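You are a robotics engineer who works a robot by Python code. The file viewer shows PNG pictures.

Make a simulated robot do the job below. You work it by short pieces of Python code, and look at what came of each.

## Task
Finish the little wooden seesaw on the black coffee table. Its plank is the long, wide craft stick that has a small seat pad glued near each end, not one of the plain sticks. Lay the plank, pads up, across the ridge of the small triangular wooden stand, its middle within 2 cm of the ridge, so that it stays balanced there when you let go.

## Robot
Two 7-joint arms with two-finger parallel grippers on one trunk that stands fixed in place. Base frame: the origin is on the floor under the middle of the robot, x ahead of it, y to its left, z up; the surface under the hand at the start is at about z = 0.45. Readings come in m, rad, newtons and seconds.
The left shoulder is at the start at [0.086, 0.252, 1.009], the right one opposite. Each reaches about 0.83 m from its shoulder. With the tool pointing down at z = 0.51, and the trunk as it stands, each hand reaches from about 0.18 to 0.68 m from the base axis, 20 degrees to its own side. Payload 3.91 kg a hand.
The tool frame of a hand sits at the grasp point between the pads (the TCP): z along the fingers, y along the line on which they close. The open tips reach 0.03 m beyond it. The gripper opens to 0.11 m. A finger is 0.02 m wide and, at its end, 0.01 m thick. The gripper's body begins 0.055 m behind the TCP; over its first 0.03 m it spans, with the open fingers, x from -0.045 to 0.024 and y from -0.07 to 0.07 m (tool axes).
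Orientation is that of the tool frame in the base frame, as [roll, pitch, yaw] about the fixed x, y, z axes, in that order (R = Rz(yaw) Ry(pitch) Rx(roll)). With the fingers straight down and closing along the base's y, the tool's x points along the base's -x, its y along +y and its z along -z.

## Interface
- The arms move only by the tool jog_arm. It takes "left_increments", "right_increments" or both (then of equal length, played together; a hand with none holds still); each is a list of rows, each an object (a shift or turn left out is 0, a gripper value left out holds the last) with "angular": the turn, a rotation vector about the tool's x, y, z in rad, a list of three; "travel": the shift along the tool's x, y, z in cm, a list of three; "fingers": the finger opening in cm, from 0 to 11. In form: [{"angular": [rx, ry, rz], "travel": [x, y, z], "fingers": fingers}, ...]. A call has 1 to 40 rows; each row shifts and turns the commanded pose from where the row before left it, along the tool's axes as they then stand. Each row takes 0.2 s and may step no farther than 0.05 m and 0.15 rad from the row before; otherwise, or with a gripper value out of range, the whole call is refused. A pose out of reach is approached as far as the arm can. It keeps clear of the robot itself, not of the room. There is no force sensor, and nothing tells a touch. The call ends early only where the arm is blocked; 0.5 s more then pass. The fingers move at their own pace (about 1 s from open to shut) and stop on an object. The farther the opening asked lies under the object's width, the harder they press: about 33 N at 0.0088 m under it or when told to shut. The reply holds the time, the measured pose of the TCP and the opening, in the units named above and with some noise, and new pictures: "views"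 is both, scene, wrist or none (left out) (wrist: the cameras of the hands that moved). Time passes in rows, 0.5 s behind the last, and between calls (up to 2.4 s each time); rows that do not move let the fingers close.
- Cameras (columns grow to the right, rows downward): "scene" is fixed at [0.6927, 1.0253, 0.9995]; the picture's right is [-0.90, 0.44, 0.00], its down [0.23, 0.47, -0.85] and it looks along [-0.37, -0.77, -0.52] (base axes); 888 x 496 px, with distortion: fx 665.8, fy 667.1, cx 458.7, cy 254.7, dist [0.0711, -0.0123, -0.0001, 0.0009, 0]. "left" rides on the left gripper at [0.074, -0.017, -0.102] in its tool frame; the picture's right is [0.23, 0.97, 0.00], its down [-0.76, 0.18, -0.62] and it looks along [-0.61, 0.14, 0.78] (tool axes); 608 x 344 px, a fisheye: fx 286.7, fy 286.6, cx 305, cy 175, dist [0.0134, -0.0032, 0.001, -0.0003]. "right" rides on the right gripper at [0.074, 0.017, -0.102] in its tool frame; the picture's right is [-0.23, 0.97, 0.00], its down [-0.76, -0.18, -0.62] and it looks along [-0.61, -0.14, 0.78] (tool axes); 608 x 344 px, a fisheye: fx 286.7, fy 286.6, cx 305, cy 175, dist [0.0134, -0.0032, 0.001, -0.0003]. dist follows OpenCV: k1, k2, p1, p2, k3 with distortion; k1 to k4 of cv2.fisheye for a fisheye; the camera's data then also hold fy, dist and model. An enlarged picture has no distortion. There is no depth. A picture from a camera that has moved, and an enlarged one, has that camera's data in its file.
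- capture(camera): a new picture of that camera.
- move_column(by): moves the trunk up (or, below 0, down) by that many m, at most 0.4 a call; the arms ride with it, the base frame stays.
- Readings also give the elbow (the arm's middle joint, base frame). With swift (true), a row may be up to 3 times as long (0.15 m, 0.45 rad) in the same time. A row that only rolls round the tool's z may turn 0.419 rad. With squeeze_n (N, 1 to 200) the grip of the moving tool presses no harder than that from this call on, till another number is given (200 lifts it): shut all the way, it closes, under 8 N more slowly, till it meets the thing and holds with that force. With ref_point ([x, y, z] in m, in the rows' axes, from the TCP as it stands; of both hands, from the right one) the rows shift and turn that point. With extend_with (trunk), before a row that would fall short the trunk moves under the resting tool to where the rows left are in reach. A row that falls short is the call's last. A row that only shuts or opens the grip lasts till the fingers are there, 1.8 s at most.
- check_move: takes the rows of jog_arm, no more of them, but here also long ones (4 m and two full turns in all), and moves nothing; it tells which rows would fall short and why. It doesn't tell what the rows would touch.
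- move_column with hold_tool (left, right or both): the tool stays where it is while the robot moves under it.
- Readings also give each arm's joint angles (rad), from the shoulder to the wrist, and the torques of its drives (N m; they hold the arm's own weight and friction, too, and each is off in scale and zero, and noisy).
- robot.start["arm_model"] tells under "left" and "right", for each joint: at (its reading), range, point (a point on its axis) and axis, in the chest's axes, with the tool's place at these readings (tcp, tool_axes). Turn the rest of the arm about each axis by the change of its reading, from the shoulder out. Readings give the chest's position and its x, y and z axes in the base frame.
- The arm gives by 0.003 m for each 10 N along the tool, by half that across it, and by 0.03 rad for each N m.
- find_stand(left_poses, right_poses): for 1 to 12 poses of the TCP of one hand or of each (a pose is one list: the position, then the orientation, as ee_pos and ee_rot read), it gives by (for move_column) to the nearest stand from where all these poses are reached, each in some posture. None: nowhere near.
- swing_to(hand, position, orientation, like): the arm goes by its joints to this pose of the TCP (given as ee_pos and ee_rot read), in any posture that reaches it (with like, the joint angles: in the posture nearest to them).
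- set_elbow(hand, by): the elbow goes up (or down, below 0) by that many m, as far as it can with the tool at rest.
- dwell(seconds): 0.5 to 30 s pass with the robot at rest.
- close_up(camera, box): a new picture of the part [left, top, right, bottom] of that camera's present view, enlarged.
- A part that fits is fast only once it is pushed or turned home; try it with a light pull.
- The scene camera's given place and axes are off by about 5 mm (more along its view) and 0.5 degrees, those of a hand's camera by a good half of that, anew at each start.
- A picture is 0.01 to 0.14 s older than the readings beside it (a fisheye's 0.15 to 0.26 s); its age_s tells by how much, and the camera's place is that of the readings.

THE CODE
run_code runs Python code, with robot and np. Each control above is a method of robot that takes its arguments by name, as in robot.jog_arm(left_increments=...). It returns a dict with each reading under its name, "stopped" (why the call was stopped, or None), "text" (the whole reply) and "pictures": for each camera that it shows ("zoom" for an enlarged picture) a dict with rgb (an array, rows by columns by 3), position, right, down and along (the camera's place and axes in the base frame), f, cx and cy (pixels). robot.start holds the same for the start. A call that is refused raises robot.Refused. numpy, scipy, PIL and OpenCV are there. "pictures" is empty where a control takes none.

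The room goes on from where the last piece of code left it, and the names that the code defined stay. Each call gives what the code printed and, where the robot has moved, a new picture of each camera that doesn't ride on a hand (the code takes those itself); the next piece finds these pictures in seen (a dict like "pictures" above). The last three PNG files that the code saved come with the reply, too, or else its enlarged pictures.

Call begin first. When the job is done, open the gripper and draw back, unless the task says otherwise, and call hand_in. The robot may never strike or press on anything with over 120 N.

Request:
begin()

```text
The code runs in /workdir/runs/start0.
time: 0.0
left_ee_pos: [0.2032, 0.6066, 0.6591]
left_ee_rot: [3.14, 0.0, 3.141]
left_opening: 0.1101
left_joint angles: [-0.358, 0.778, 0.916, 1.962, 1.112, -1.55, -0.258]
left_joint torques: [-1.8, 8.65, 6.65, 2.36, 0.04, -0.04, 0.04]
left_elbow: [-0.0876, 0.5012, 0.8717]
right_ee_pos: [0.4259, 0.071, 0.733]
right_ee_rot: [-3.141, -0.002, -3.141]
right_opening: 0.1099
right_joint angles: [1.662, 0.002, -1.285, 1.655, 1.047, -1.859, 1.497]
right_joint torques: [15.7, -4.36, 6.5, 5.44, 0.09, -0.05, 0.0]
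right_elbow: [0.3799, -0.2255, 0.8504]
trunk travel left (down, up): [-0.268, 0.246]
chest position: [0.0703, -0.0001, 1.0209]
chest axes: [[0.8166, 0.0003, -0.5772], [-0.0004, 1.0, 0.0], [0.5772, 0.0002, 0.8166]]
at 0 s; pictures: scene
```

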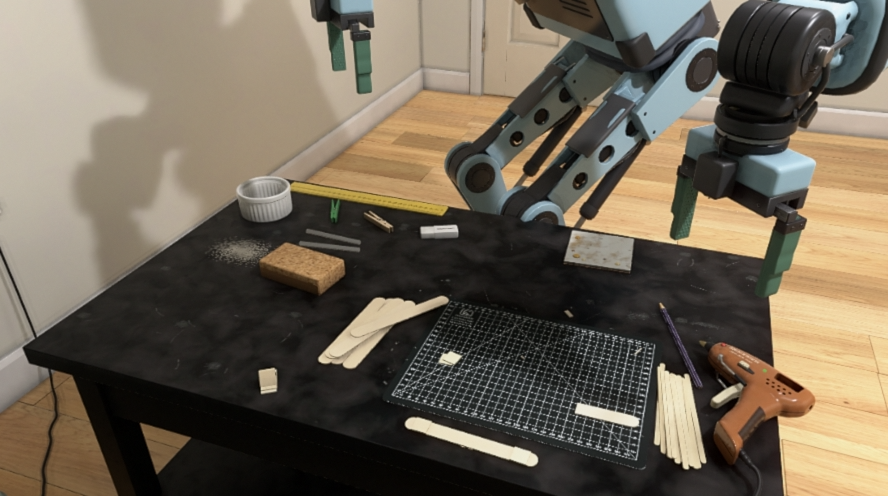

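```python
import json
print(robot.start.keys())
print(robot.start['arm_model'])
from PIL import Image
def save(p,name):
    Image.fromarray(p['rgb']).save(name)
r=robot.close_up(camera='scene',box=[380,390,560,490]); print(r['text']); save(r['pictures']['zoom'],'z1.png')
r=robot.close_up(camera='scene',box=[220,340,330,410]); save(r['pictures']['zoom'],'z2.png')
r=robot.close_up(camera='scene',box=[400,325,510,390]); save(r['pictures']['zoom'],'z3.png')
print({k:v for k,v in r['pictures']['zoom'].items() if k!='rgb'})
```

```text
dict_keys(['stopped', 'text', 'time', 'left_ee_pos', 'left_ee_rot', 'left_opening', 'left_joint angles', 'left_joint torques', 'left_elbow', 'right_ee_pos', 'right_ee_rot', 'right_opening', 'right_joint angles', 'right_joint torques', 'right_elbow', 'trunk travel left (down, up)', 'chest position', 'chest axes', 'pictures', 'arm_model'])
{'left': {'at': [-0.35709, 0.77754, 0.91682, 1.96175, 1.1116, -1.54915, -0.25848], 'range': [[-1.15192, 2.96706], [-0.40143, 2.56563], [-2.56563, 2.56563], [0.03491, 2.51327], [-2.86234, 2.86234], [-2.00713, 2.00713], [-3.00197, 3.00197]], 'point': [[0.02, 0.182, 0.0], [0.02, 0.252, 0.0], [-0.0049, 0.322, -0.0667], [-0.0399, 0.5024, -0.2129], [0.0407, 0.5535, -0.1748], [0.2082, 0.6069, -0.062], [0.2399, 0.6068, -0.1069]], 'axis': [[0.0, -1.0, 0.0], [0.9369, 0.0, -0.3495], [0.2491, -0.7015, 0.6677], [0.5944, -0.4336, -0.6773], [-0.8018, -0.2555, -0.5402], [0.2086, -0.9668, 0.1476], [-0.5771, 0.0002, 0.8166]], 'slides': [False, False, False, False, False, False, False], 'tcp': [0.3179, 0.6068, -0.2171], 'tool_axes': [[-0.8166, 0.0, -0.5771], [0.0001, 1.0, -0.0002], [0.5771, -0.0002, -0.8166]]}, 'right': {'at': [1.6619, 0.00262, -1.28543, 1.65492, 1.04772, -1.85843, 1.49714], 'range': [[-1.15192, 2.96706], [-0.40143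, 2.56563], [-2.56563, 2.56563], [0.03491, 2.51327], [-2.86234, 2.86234], [-2.00713, 2.00713], [-3.00197, 3.00197]], 'point': [[0.02, -0.182, 0.0], [0.02, -0.252, 0.0], [0.1194, -0.2523, 0.0091], [0.3507, -0.2241, 0.0387], [0.3699, -0.1277, 0.0688], [0.3477, 0.0721, 0.1257], [0.3794, 0.0721, 0.0808]], 'axis': [[0.0, -1.0, 0.0], [0.0909, 0.0, -0.9959], [0.9959, -0.0026, 0.0909], [-0.088, -0.2815, 0.9555], [-0.1067, 0.9564, 0.272], [0.814, -0.0731, 0.5763], [0.5778, -0.0001, -0.8162]], 'slides': [False, False, False, False, False, False, False], 'tcp': [0.4574, 0.0721, -0.0294], 'tool_axes': [[-0.8162, -0.0005, -0.5778], [-0.0003, 1.0, -0.0003], [0.5778, -0.0001, -0.8162]]}}
4.95 times; it has an f, cx and cy of its own
{'position': array([0.6927, 1.0253, 0.9995]), 'right': array([-0.9002,  0.4355,  0.    ]), 'down': array([ 0.2278,  0.4709, -0.8523]), 'along': array([-0.3711, -0.7672, -0.5231]), 'f': 5134.0, 'cx': 472.6, 'cy': -540.2, 'age_s': 0.05}
at 0 s; pictures: z1.png, z2.png, z3.png
```

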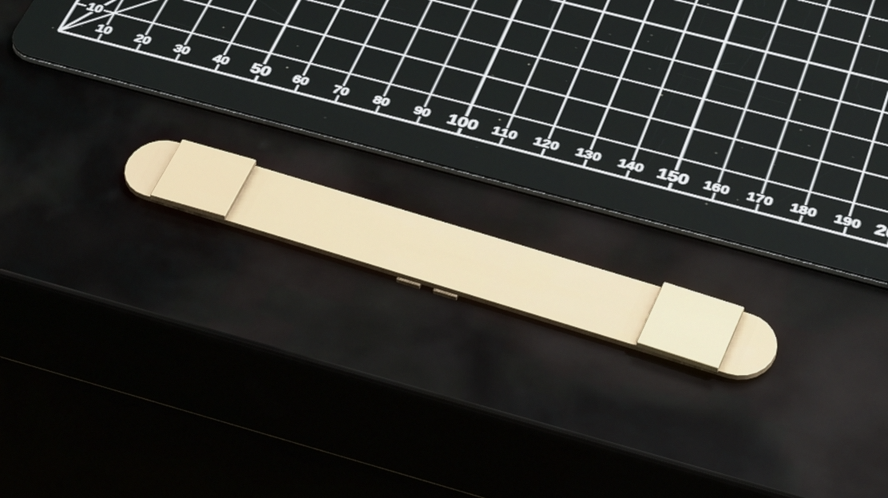

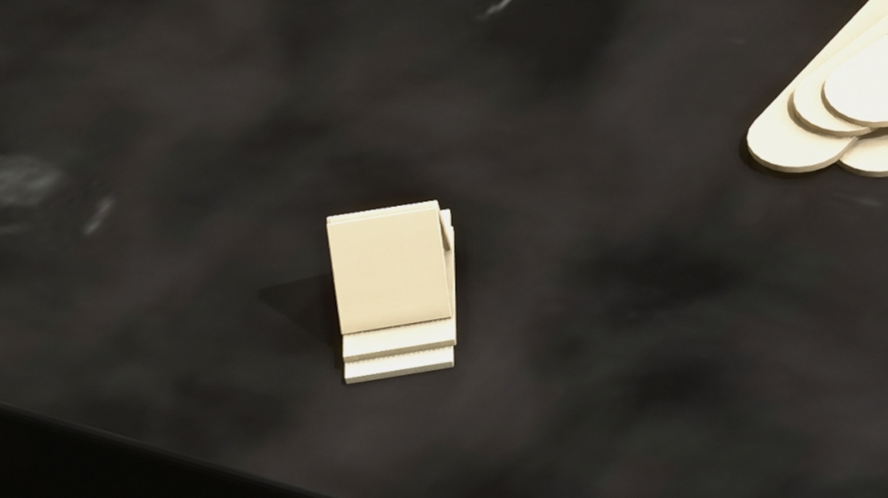

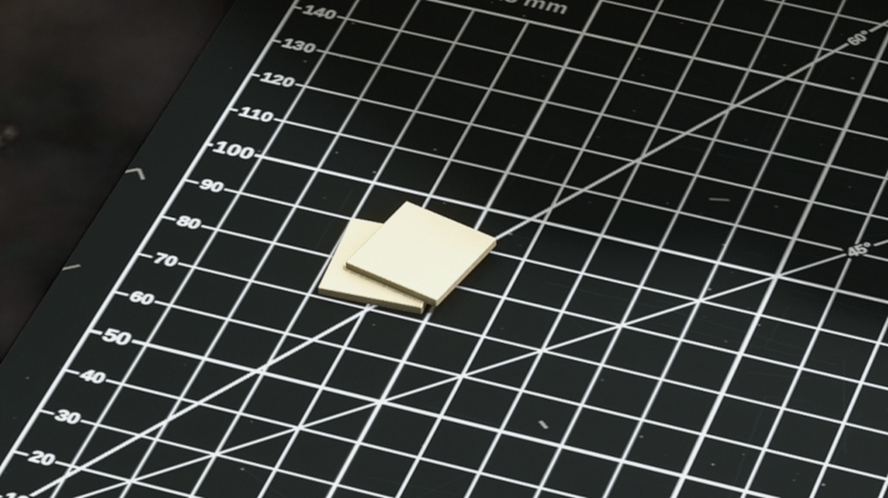

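```python
import cv2
from scipy.spatial.transform import Rotation as Rot
np.set_printoptions(precision=4,suppress=True)
def ray(p,u,v):
    if 'dist' in p and p['dist'] is not None and len(p['dist']):
        K=np.array([[p['f'],0,p['cx']],[0,p.get('fy',p['f']),p['cy']],[0,0,1]])
        pt=np.array([[[u,v]]],float)
        if len(p['dist'])==4:
            x,y=cv2.fisheye.undistortPoints(pt,K,np.array(p['dist'],float))[0,0]
        else:
            x,y=cv2.undistortPoints(pt,K,np.array(p['dist'],float))[0,0]
    else:
        x=(u-p['cx'])/p['f']; y=(v-p['cy'])/p.get('fy',p['f'])
    d=x*np.array(p['right'])+y*np.array(p['down'])+np.array(p['along'])
    return np.array(p['position']),d/np.linalg.norm(d)
def onz(p,u,v,z):
    o,d=ray(p,u,v); return o+d*(z-o[2])/d[2]
S=robot.start['pictures']['scene']
print({k:v for k,v in S.items() if k!='rgb'})
for n,(u,v) in dict(pl=(405,423),pr=(538,461),stand=(268,388),c1=(24,349),c2=(270,176),c3=(770,260),mat=(383,398),mat2=(646,469),mat3=(657,341),mat4=(453,298)).items():
    print(n,onz(S,u,v,0.45))
r=robot.close_up(camera='scene',box=[445,428,495,456]); save(r['pictures']['zoom'],'z1.png')
r=robot.close_up(camera='scene',box=[235,362,300,398]); save(r['pictures']['zoom'],'z2.png')
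r=robot.capture(camera='right'); save(r['pictures']['right'],'z3.png')
print({k:v for k,v in r['pictures']['right'].items() if k!='rgb'})
```

```text
{'position': array([0.6927, 1.0253, 0.9995]), 'right': array([-0.9002,  0.4355,  0.    ]), 'down': array([ 0.2278,  0.4709, -0.8523]), 'along': array([-0.3711, -0.7672, -0.5231]), 'f': 665.8, 'cx': 458.7, 'cy': 254.7, 'fy': 667.1, 'dist': array([ 0.0711, -0.0123, -0.0001,  0.0009,  0.    ]), 'model': 'radial', 'age_s': 0.05}
pl [0.5126 0.5154 0.45  ]
pr [0.4073 0.6253 0.45  ]
stand [0.6371 0.392  0.45  ]
c1 [0.8926 0.185  0.45  ]
c2 [ 0.5055 -0.202   0.45  ]
c3 [-0.1201  0.4413  0.45  ]
mat [0.5211 0.4678 0.45  ]
mat2 [0.3127 0.6812 0.45  ]
mat3 [0.1647 0.5231 0.45  ]
mat4 [0.3615 0.3219 0.45  ]
{'position': array([0.3519, 0.0909, 0.8342]), 'right': array([ 0.2263,  0.974 , -0.0019]), 'down': array([ 0.7612, -0.1756,  0.6242]), 'along': array([ 0.6078, -0.1426, -0.7813]), 'f': 286.7, 'cx': 305.0, 'cy': 175.0, 'fy': 286.6, 'dist': array([ 0.0134, -0.0032,  0.001 , -0.0003]), 'model': 'fisheye', 'age_s': 0.205}
at 0 s; pictures: z1.png, z2.png, z3.png
```

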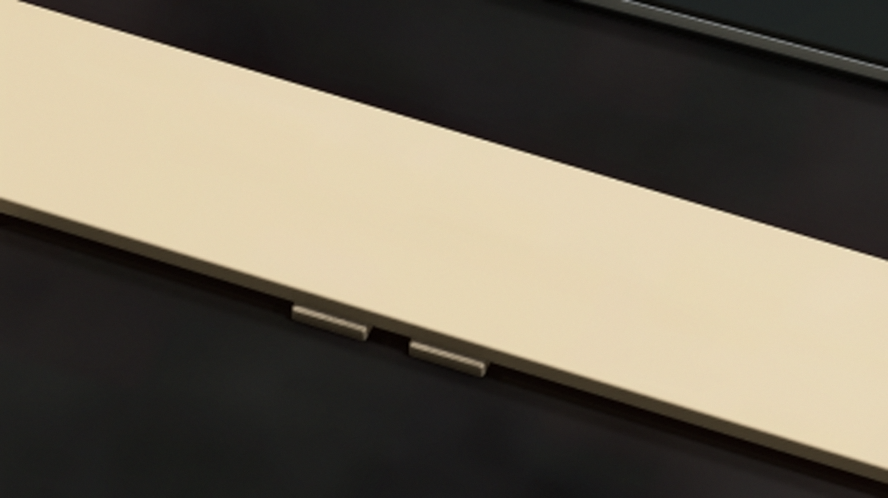

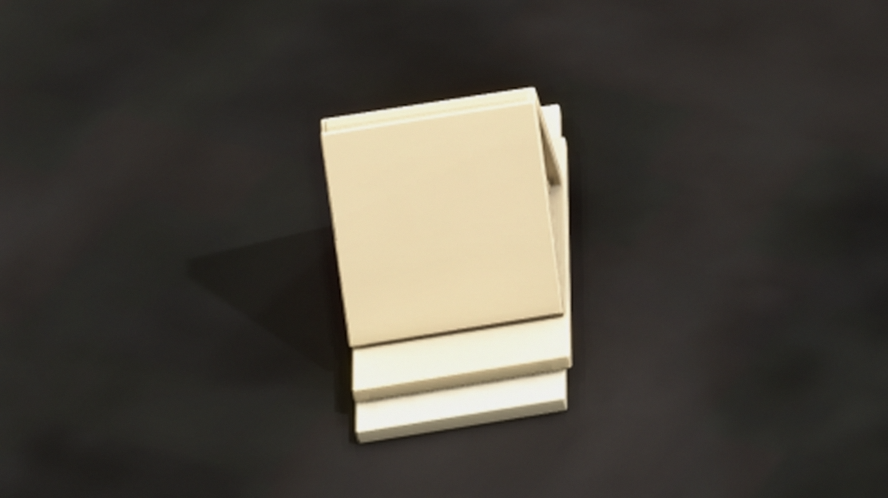

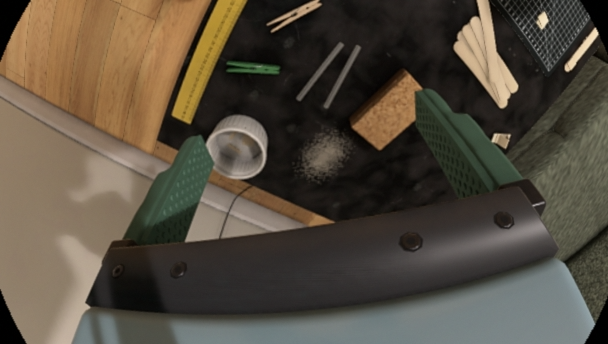

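```python
zs=r=robot.close_up(camera='scene',box=[235,362,300,398])['pictures']['zoom']
print({k:v for k,v in zs.items() if k!='rgb'})
for n,(u,v),z in [('bl',(359,443),.45),('br',(567,409),.45),('rl',(322,125),.472),('rr',(535,93),.472)]:
    print(n,onz(zs,u,v,z))
def down(yawdeg):  # yawdeg: direction in which tool -x points
    return [np.pi,0,np.pi+np.radians(yawdeg)]
for g,p in [(-46,-104),(134,76),(-46,76)]:
    poses=[[0.46,0.57,0.48]+down(g),[0.46,0.57,0.58]+down(g),[0.637,0.385,0.50]+down(p),[0.637,0.385,0.60]+down(p)]
    print(g,p,robot.find_stand(left_poses=poses)['text'])
```

```text
{'position': array([0.6927, 1.0253, 0.9995]), 'right': array([-0.9002,  0.4355,  0.    ]), 'down': array([ 0.2278,  0.4709, -0.8523]), 'along': array([-0.3711, -0.7672, -0.5231]), 'f': 9218.3, 'cx': 3071.0, 'cy': -1469.4, 'age_s': 0.05}
bl [0.6464 0.3991 0.45  ]
br [0.6295 0.4026 0.45  ]
rl [0.6429 0.3836 0.472 ]
rr [0.6257 0.3875 0.472 ]
-46 -104 by: -0.2
134 76 by: -0.2
-46 76 by: -0.2
at 0 s; pictures: scene, 008_zoom.png
```

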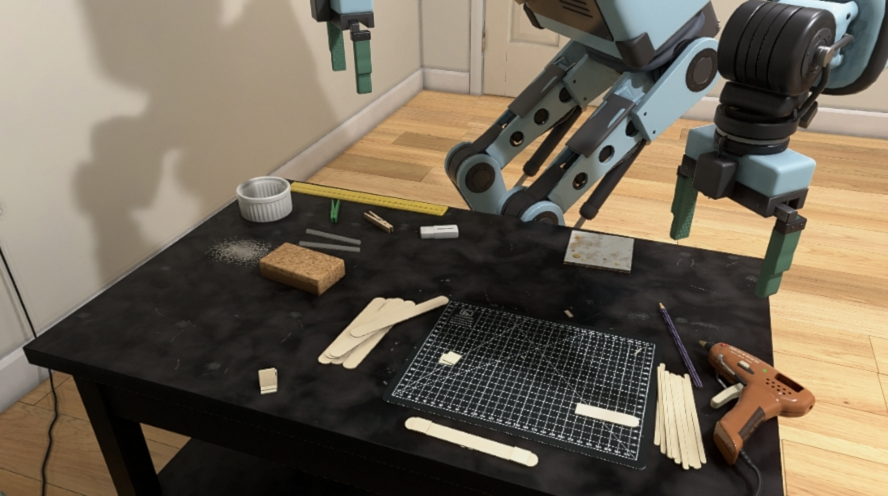

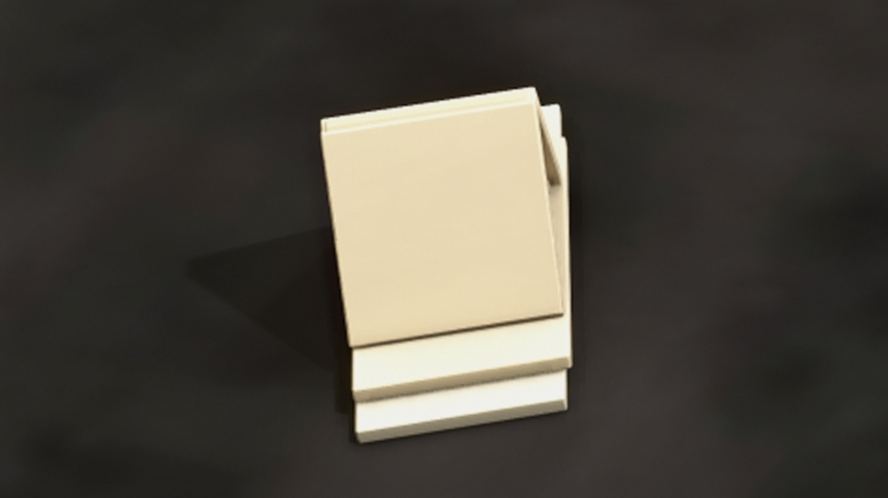

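```python
def ony(p,u,v,y):
    o,d=ray(p,u,v); return o+d*(y-o[1])/d[1]
for y in (0.0,0.06,0.1): print(ony(S,480,178,y),ony(S,543,218,y),ony(S,700,65,y))
r=robot.move_column(by=-0.07,hold_tool='both'); print(r['text'])
```

```text
[0.1517 0.     0.4595] [0.0017 0.     0.3378] [-0.3499  0.      0.6076]
[0.1833 0.06   0.4911] [0.0421 0.06   0.3765] [-0.2889  0.06    0.6305]
[0.2045 0.1    0.5122] [0.0691 0.1    0.4023] [-0.2482  0.1     0.6458]
time: 1.8
left_ee_pos: [0.2031, 0.6063, 0.6596]
left_ee_rot: [3.14, 0.0, 3.141]
left_opening: 0.1101
left_joint angles: [-0.389, 0.768, 1.155, 2.068, 1.236, -1.691, -0.251]
left_joint torques: [-2.39, 7.62, 6.23, 1.63, -0.02, 0.07, 0.09]
left_elbow: [-0.085, 0.5028, 0.8235]
right_ee_pos: [0.4261, 0.0708, 0.7335]
right_ee_rot: [-3.141, 0.0, -3.139]
right_opening: 0.1099
right_joint angles: [1.798, -0.037, -1.182, 1.74, 1.145, -2.009, 1.588]
right_joint torques: [15.28, -3.53, 6.24, 4.69, -0.02, 0.03, -0.03]
right_elbow: [0.4044, -0.2127, 0.804]
trunk travel left (down, up): [-0.198, 0.316]
chest position: [0.0849, -0.0, 0.9516]
chest axes: [[0.7765, 0.0, -0.6301], [0.0, 1.0, 0.0], [0.6301, 0.0, 0.7765]]
at 2 s; pictures: scene
```

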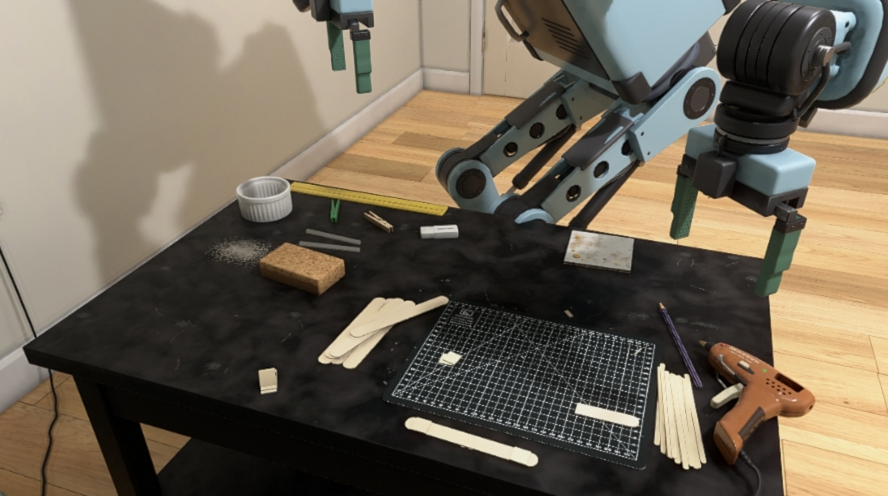

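```python
last=r
def Rof(rpy): return Rot.from_euler('xyz',rpy).as_matrix()
def pose(h,r=None):
    r=r or last
    return np.array(r[h+'_ee_pos'],float),Rof(r[h+'_ee_rot'])
def Rdown(yaw): return Rof(down(yaw))
def rows_to(p0,R0,p1,R1,step=0.03,ang=0.12,fingers=None,nmin=1):
    rv=Rot.from_matrix(R0.T@R1).as_rotvec()
    n=int(max(nmin,np.ceil(np.linalg.norm(p1-p0)/step),np.ceil(np.linalg.norm(rv)/ang)))
    rows=[];R=R0.copy()
    for i in range(n):
        row={'travel':(R.T@((p1-p0)/n)*100).tolist(),'angular':(rv/n).tolist()}
        if fingers is not None: row['fingers']=fingers
        rows.append(row); R=R@Rot.from_rotvec(rv/n).as_matrix()
    return rows
def brief(r,h='left'):
    print('t',r['time'],'stopped',r['stopped'],h,r[h+'_ee_pos'],r[h+'_ee_rot'],'open',r[h+'_opening'],'q',r[h+'_joint angles'])
def go(h,p1,R1=None,step=0.03,ang=0.12,fingers=None,check=False,nmin=1,**kw):
    global last
    p0,R0=pose(h)
    if R1 is None: R1=R0
    rows=rows_to(p0,R0,np.array(p1,float),R1,step,ang,fingers,nmin)
    if check:
        print(robot.check_move(**{h+'_increments':rows})['text']); return
    for i in range(0,len(rows),40):
        last=robot.jog_arm(**{h+'_increments':rows[i:i+40]},**kw)
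        if last['stopped']: print(last['text']); break
    brief(last,h)
    return last
for yaw in (135,):
    go('right',[0.40,-0.08,0.66],Rdown(yaw),check=True)
```

```text
every row is in reach
at 2 s; pictures: scene
```

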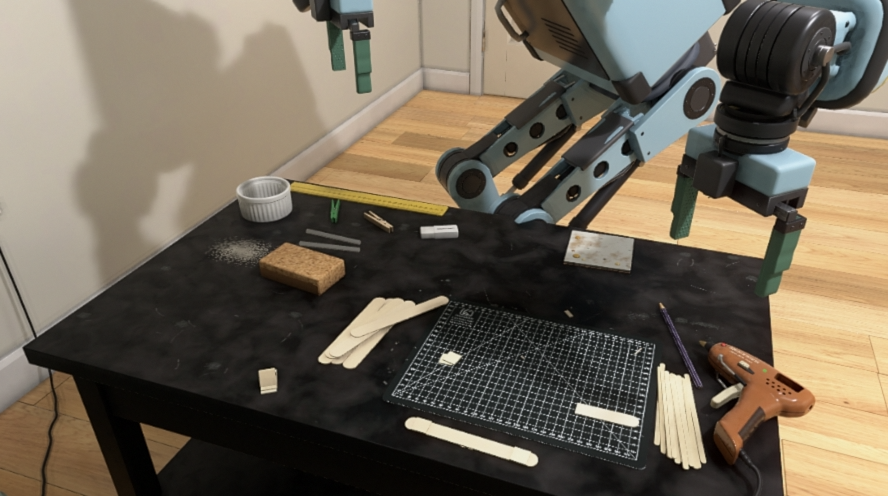

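```python
go('right',[0.40,-0.08,0.66],Rdown(135))
W=robot.capture(camera='right')['pictures']['right']
Image.fromarray(W['rgb']).resize((1216,688),Image.LANCZOS).save('z1.png')
print({k:v for k,v in W.items() if k!='rgb'})
```

```text
t 6.3 stopped None right [0.4002, -0.0791, 0.6591] [-3.141, 0.001, -0.786] open 0.1099 q [2.011, 0.506, -1.621, 2.155, 1.3, -1.548, -0.698]
{'position': array([ 0.4401, -0.1423,  0.7627]), 'right': array([-0.8489, -0.5287, -0.0005]), 'down': array([-0.4137,  0.6636,  0.6232]), 'along': array([-0.3291,  0.5293, -0.7821]), 'f': 286.7, 'cx': 305.0, 'cy': 175.0, 'fy': 286.6, 'dist': array([ 0.0134, -0.0032,  0.001 , -0.0003]), 'model': 'fisheye', 'age_s': 0.217}
at 6 s; pictures: scene, z1.png
```

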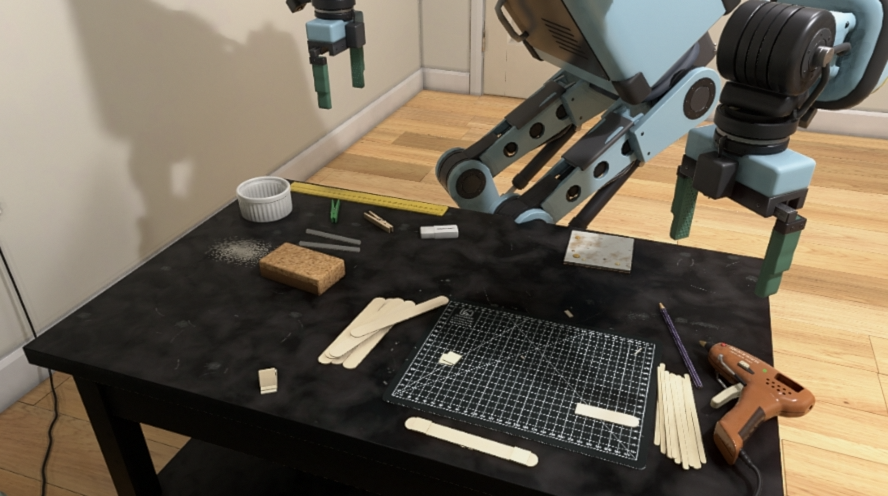

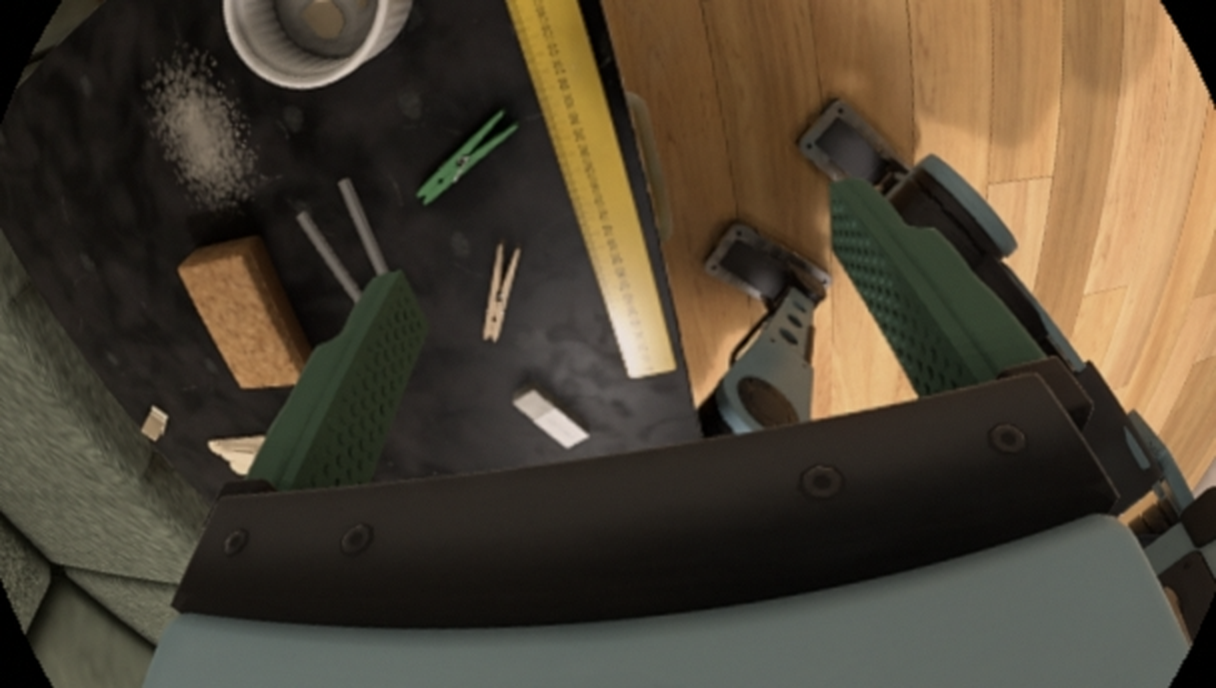

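```python
R1=Rdown(135)@Rot.from_rotvec([0,-0.45,0]).as_matrix()
print(R1[:,2])
go('right',[0.33,-0.04,0.66],R1)
W=robot.capture(camera='right')['pictures']['right']
Image.fromarray(W['rgb']).resize((1216,688),Image.LANCZOS).save('z1.png')
print({k:v for k,v in W.items() if k!='rgb'})
```

```text
[-0.3076  0.3076 -0.9004]
t 7.5 stopped None right [0.3302, -0.0393, 0.6596] [3.141, 0.449, -0.786] open 0.1099 q [1.847, 0.569, -1.517, 2.208, 1.504, -1.307, -0.771]
{'position': array([ 0.3964, -0.1296,  0.7202]), 'right': array([-0.8329, -0.5443,  0.0998]), 'down': array([-0.1664,  0.4182,  0.893 ]), 'along': array([-0.5278,  0.7272, -0.4388]), 'f': 286.7, 'cx': 305.0, 'cy': 175.0, 'fy': 286.6, 'dist': array([ 0.0134, -0.0032,  0.001 , -0.0003]), 'model': 'fisheye', 'age_s': 0.197}
at 8 s; pictures: scene, z1.png
```

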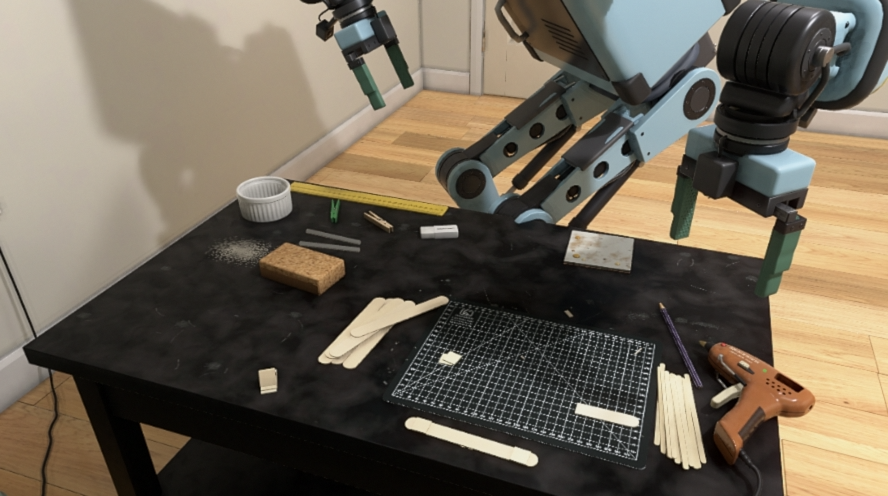

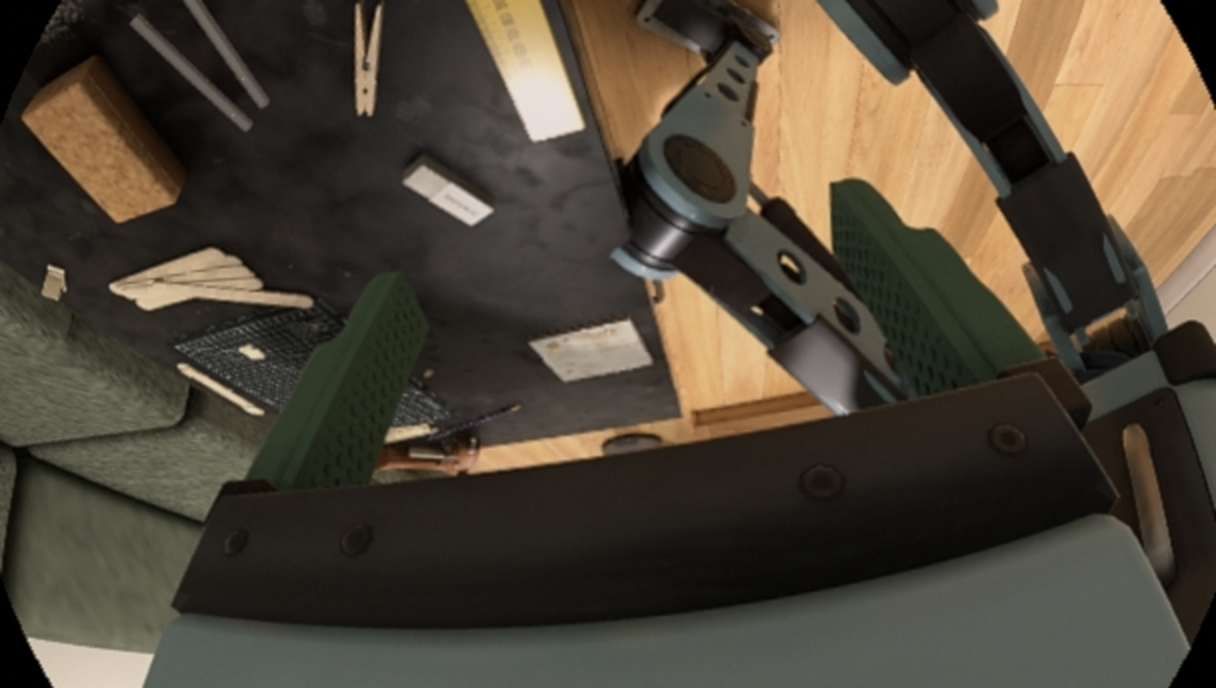

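```python
zw=robot.close_up(camera='right',box=[270,60,410,160])['pictures']['zoom']; save(zw,'z1.png')
zs=robot.close_up(camera='scene',box=[430,150,600,246])['pictures']['zoom']; save(zs,'z2.png')
for z in (zw,zs): print({k:v for k,v in z.items() if k!='rgb'}, z['rgb'].shape)
```

```text
{'position': array([ 0.3964, -0.1296,  0.7202]), 'right': array([-0.8329, -0.5443,  0.0998]), 'down': array([-0.1664,  0.4182,  0.893 ]), 'along': array([-0.5278,  0.7272, -0.4388]), 'f': 1136.9, 'cx': 147.1, 'cy': 586.2, 'age_s': 0.197} (608, 608, 3)
{'position': array([0.6927, 1.0253, 0.9995]), 'right': array([-0.9002,  0.4355,  0.    ]), 'down': array([ 0.2278,  0.4709, -0.8523]), 'along': array([-0.3711, -0.7672, -0.5231]), 'f': 3468.9, 'cx': 151.8, 'cy': 543.2, 'age_s': 0.042} (498, 888, 3)
at 8 s; pictures: z1.png, z2.png
```

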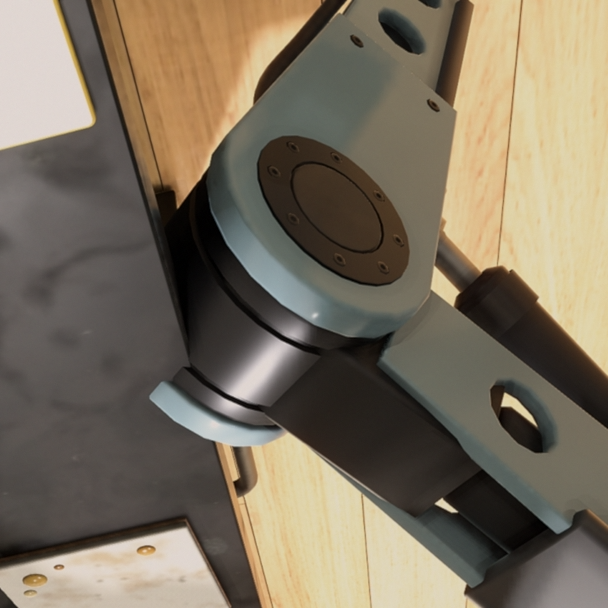

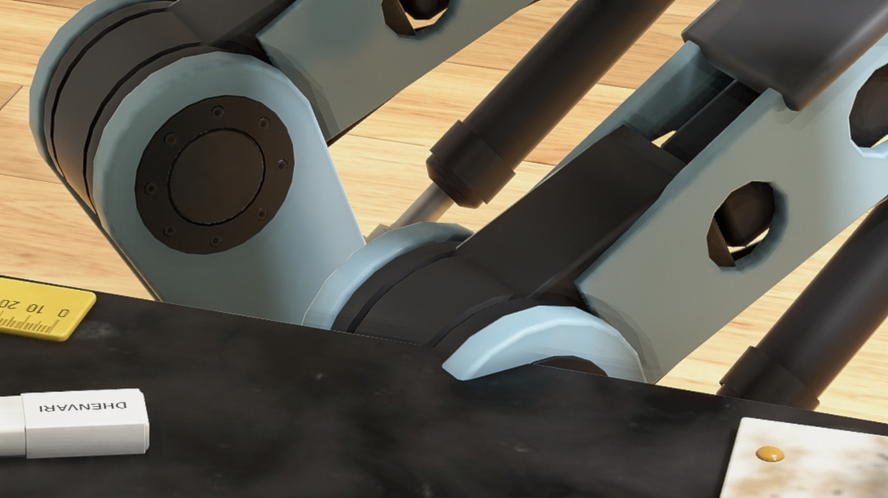

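```python
Sb=robot.capture(camera='scene')['pictures']['scene']
last=robot.move_column(by=0.07,hold_tool='both'); print(last['text'])
zw=robot.close_up(camera='right',box=[270,60,410,160])['pictures']['zoom']; save(zw,'z1.png')
zs=robot.close_up(camera='scene',box=[430,150,600,246])['pictures']['zoom']; save(zs,'z2.png')
Sa=robot.capture(camera='scene')['pictures']['scene']
def shift(A,B,box):
    l,t,r_,b=box
    g=lambda P: cv2.cvtColor(P['rgb'][t:b,l:r_],cv2.COLOR_RGB2GRAY).astype(np.float32)
    return np.round(cv2.phaseCorrelate(g(A),g(B))[0],2)
for n,b in dict(mat=(400,310,660,470),ruler=(230,170,440,240),corner=(10,320,110,400),stand=(236,350,300,410),tile=(560,232,640,280)).items():
    print(n,shift(S,Sb,b),shift(S,Sa,b))
```

```text
time: 9.3
left_ee_pos: [0.2035, 0.6068, 0.6587]
left_ee_rot: [3.14, 0.0, 3.141]
left_opening: 0.1101
left_joint angles: [-0.356, 0.777, 0.92, 1.962, 1.114, -1.55, -0.258]
left_joint torques: [-2.22, 8.18, 6.85, 2.54, 0.08, -0.13, 0.08]
left_elbow: [-0.0855, 0.5039, 0.8697]
right_ee_pos: [0.3291, -0.0399, 0.6585]
right_ee_rot: [3.139, 0.449, -0.788]
right_opening: 0.1099
right_joint angles: [1.707, 0.552, -1.628, 2.053, 1.415, -1.197, -0.904]
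right_joint torques: [14.3, 0.5, 6.91, 5.7, 0.46, 0.12, 0.09]
right_elbow: [0.3493, -0.4021, 0.8688]
trunk travel left (down, up): [-0.268, 0.246]
chest position: [0.069, 0.0009, 1.0194]
chest axes: [[0.816, 0.0, -0.578], [0.0, 1.0, 0.0], [0.578, 0.0, 0.816]]
mat [ 0.01 -0.  ] [ 0.01 -0.  ]
ruler [ 0.03 -0.01] [ 0.02 -0.02]
corner [0.01 0.04] [0.01 0.03]
stand [-0.04  0.  ] [-0.04  0.02]
tile [-0.02 -0.02] [-0.04  0.02]
at 9 s; pictures: scene, z1.png, z2.png
```

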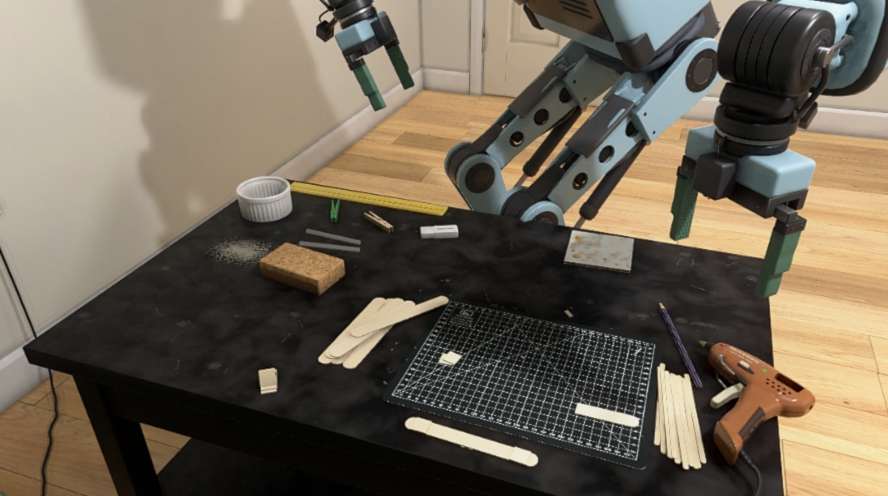

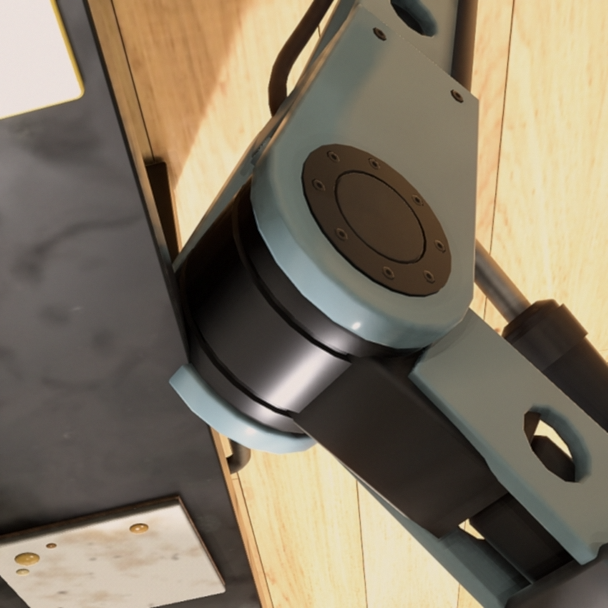

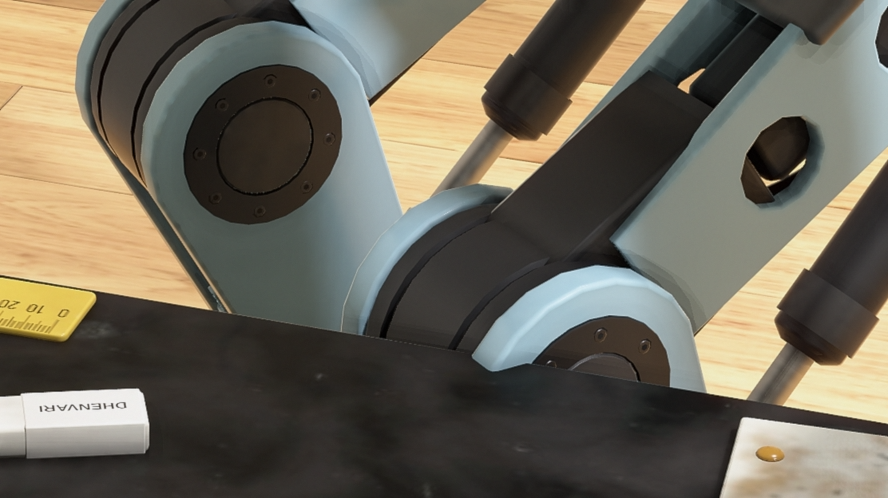

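```python
def Rt(yaw,tilt):  # tilt>0: fingers lean toward tool -x (where the camera looks)
    return Rdown(yaw)@Rot.from_rotvec([0,-np.radians(tilt),0]).as_matrix()
def proj(p,X):
    d=np.array(X)-p['position']; c=np.array([d@p['right'],d@p['down'],d@p['along']])
    if 'dist' in p and p['dist'] is not None and len(p['dist']):
        K=np.array([[p['f'],0,p['cx']],[0,p.get('fy',p['f']),p['cy']],[0,0,1]])
        if len(p['dist'])==4:
            return cv2.fisheye.projectPoints(c.reshape(1,1,3),np.zeros(3),np.zeros(3),K,np.array(p['dist'],float))[0].ravel()
        return cv2.projectPoints(c.reshape(1,3),np.zeros(3),np.zeros(3),K,np.array(p['dist'],float))[0].ravel()
    return np.array([p['cx']+p['f']*c[0]/c[2],p['cy']+p['f']*c[1]/c[2]])
def look(cam,X,half=40,name='z2.png',full='z1.png'):
    W=robot.capture(camera=cam)['pictures'][cam]
    if full: Image.fromarray(W['rgb']).resize((1216,int(1216*W['rgb'].shape[0]/W['rgb'].shape[1])),Image.LANCZOS).save(full)
    u,v=proj(W,X); H,Wd=W['rgb'].shape[:2]
    hv=half*(0.56 if cam=='scene' else 1)
    box=[int(max(0,u-half)),int(max(0,v-hv)),int(min(Wd,u+half)),int(min(H,v+hv))]
    z=robot.close_up(camera=cam,box=box)['pictures']['zoom']; save(z,name)
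    print(cam,'uv',round(u,1),round(v,1),'f',z['f'],z['rgb'].shape,'pos',z['position'])
    return W,z
ST=np.array([0.635,0.386,0.462])
go('left',[0.58,0.39,0.54],Rt(-13,30),check=True)
go('left',[0.58,0.39,0.54],Rt(-13,30))
W1,Z1=look('left',ST,45)
```

```text
every row is in reach
t 13.7 stopped None left [0.5787, 0.3923, 0.5423] [-3.141, 0.523, 2.915] open 0.1101 q [0.853, 0.581, -0.243, 1.408, 0.682, -1.019, -0.138]
left uv 315.7 96.0 f 1746.9 (608, 608, 3) pos [0.4652 0.3983 0.5941]
at 14 s; pictures: scene, z1.png, z2.png
```

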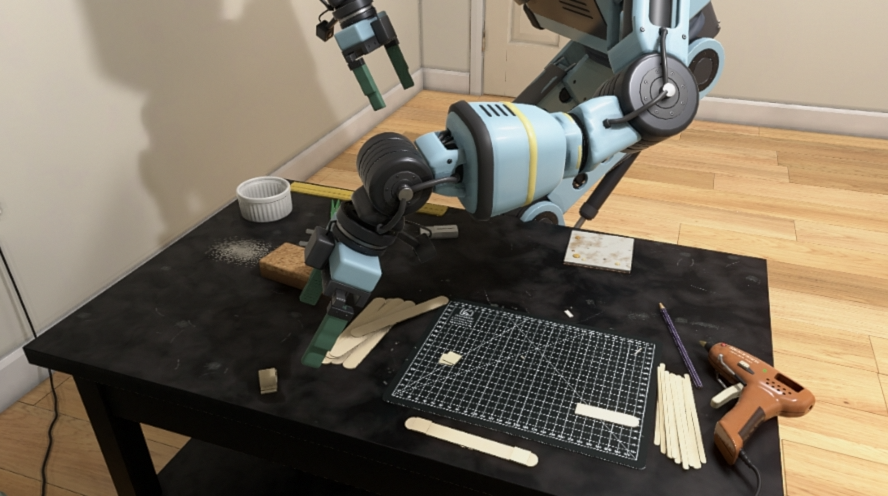

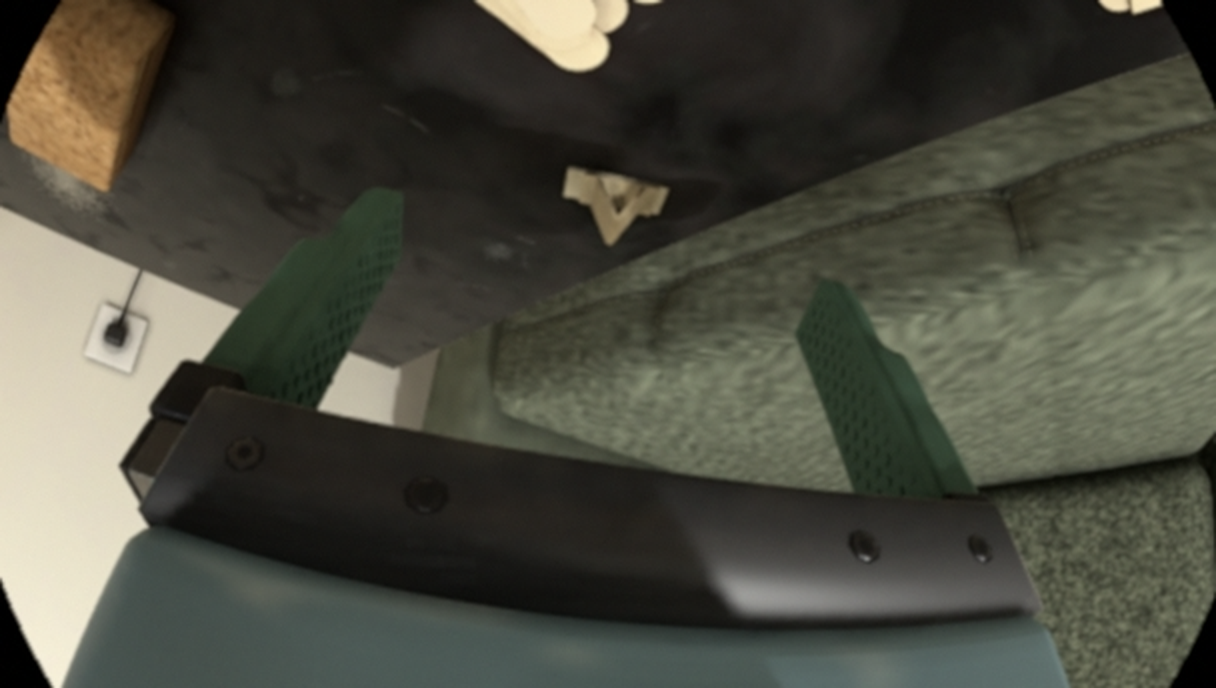

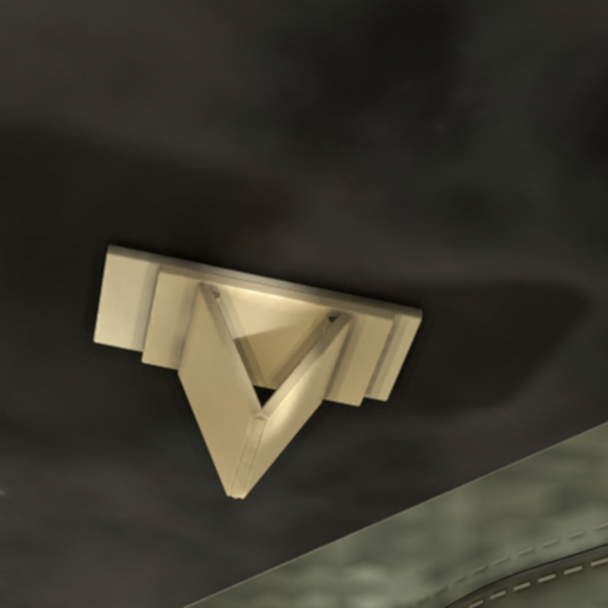

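```python
go('left',[0.615,0.40,0.515],Rt(-13,28),step=0.015)
last=robot.dwell(seconds=0.6); brief(last)
W2,Z2=look('left',ST+[0,0,0.005],50,name='z2.png',full=None)
print({k:v for k,v in Z2.items() if k!='rgb'})
u,v=proj(Z2,ST+[0,0,0.01]); print(u,v)
ZS=robot.close_up(camera='scene',box=[235,362,300,398])['pictures']['zoom']; save(ZS,'z3.png')
```

```text
t 14.8 stopped None left [0.6169, 0.3965, 0.5133] [-3.138, 0.491, 2.915] open 0.1101 q [1.018, 0.51, -0.295, 1.119, 0.705, -0.962, -0.26]
t 15.4 stopped None left [0.6167, 0.3965, 0.5134] [-3.138, 0.491, 2.915] open 0.1101 q [1.016, 0.51, -0.293, 1.121, 0.703, -0.962, -0.258]
left uv 296.9 105.0 f 1593.5 (608, 608, 3) pos [0.5014 0.4053 0.5706]
{'position': array([0.5014, 0.4053, 0.5706]), 'right': array([ 0.0236,  0.9937, -0.109 ]), 'down': array([0.4093, 0.09  , 0.908 ]), 'along': array([ 0.9121, -0.066 , -0.4046]), 'f': 1593.5, 'cx': 358.7, 'cy': 724.6, 'age_s': 0.219}
307.10896553708204 367.0112460306445
at 15 s; pictures: scene, z2.png, z3.png
```

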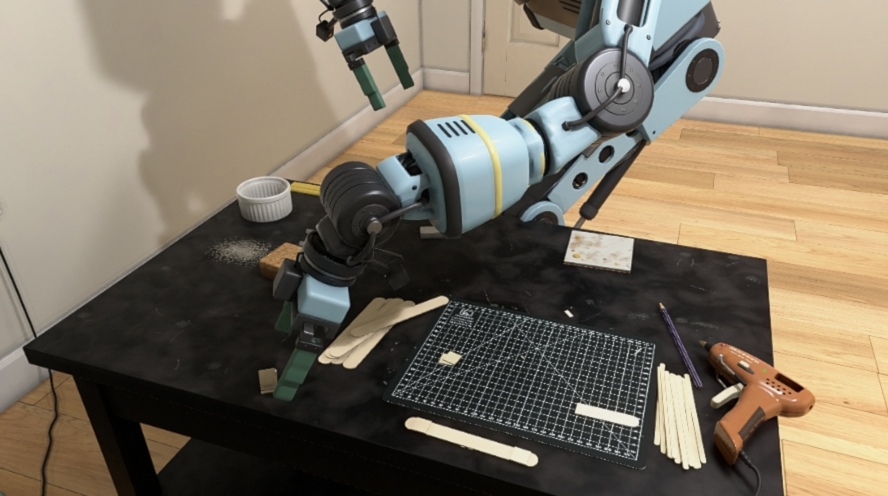

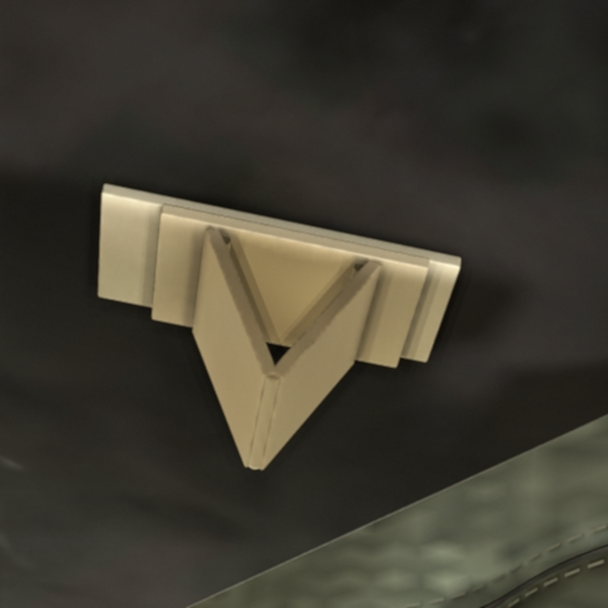

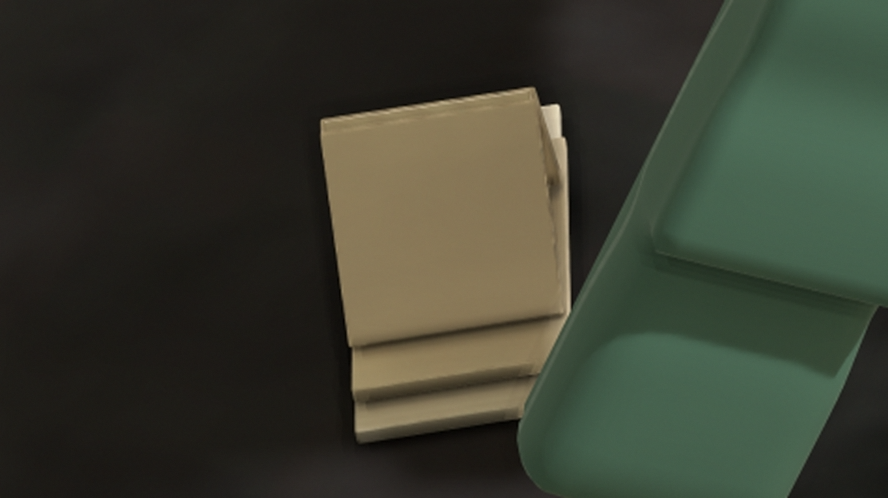

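```python
CMD={'left':(np.array([0.6165,0.3970,0.5131]),pose('left')[1])}
def mv(p1,R1=None,step=0.03,ang=0.12,fingers=None,h='left',settle=2,check=False,nmin=1,quiet=False,**kw):
    global last
    p0,R0=CMD[h]
    p1=np.array(p1,float)
    if R1 is None: R1=R0
    rows=rows_to(p0,R0,p1,R1,step,ang,fingers,nmin)
    if check:
        print(robot.check_move(**{h+'_increments':rows})['text']); return
    rows+= [{'travel':[0,0,0]}]*settle
    for i in range(0,len(rows),40):
        last=robot.jog_arm(**{h+'_increments':rows[i:i+40]},**kw)
        if last['stopped']:
            print(last['text']); CMD[h]=pose(h); return last
    CMD[h]=(p1,R1)
    p,R=pose(h)
    if not quiet:
        brief(last,h); print('   err mm',np.round((p-p1)*1000,1),'rot deg',np.round(np.degrees(Rot.from_matrix(R@R1.T).as_rotvec()),2),'chest',last['chest position'])
    return last
mv([0.58,0.41,0.56],Rt(-13,28))
PL=np.array([0.46,0.570,0.452]); n=np.array([0.722,0.692,0])
mv(PL+[0,0,0.11]-0.01*n,Rt(44,28))
mv(PL+[0,0,0.055]-0.005*n,Rt(44,28),step=0.015)
W3,Z3=look('left',PL,50,name='z2.png')
```

```text
t 17.1 stopped None left [0.5809, 0.411, 0.5625] [-3.138, 0.491, 2.915] open 0.1101 q [0.881, 0.625, -0.23, 1.417, 0.731, -1.089, -0.154]
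   err mm [0.9 1.  2.5] rot deg [-0.21 -0.09 -0.08] chest [0.069, 0.0009, 1.0194]
t 19.5 stopped None left [0.4523, 0.5637, 0.5632] [-3.138, 0.488, -2.369] open 0.1101 q [0.508, 0.586, 0.218, 1.641, 0.305, -1.251, 0.668]
   err mm [-0.5  0.6  1.2] rot deg [-0.16 -0.1   0.17] chest [0.0686, -0.0006, 1.0211]
t 20.8 stopped None left [0.456, 0.5662, 0.5092] [-3.14, 0.487, -2.373] open 0.1101 q [0.552, 0.541, 0.168, 1.457, 0.26, -1.093, 0.648]
   err mm [-0.4 -0.3  2.2] rot deg [-0.13  0.01 -0.01] chest [0.0686, -0.0006, 1.0211]
left uv 315.1 77.1 f 1498.8 (608, 608, 3) pos [0.3876 0.4751 0.5656]
at 21 s; pictures: scene, z1.png, z2.png
```

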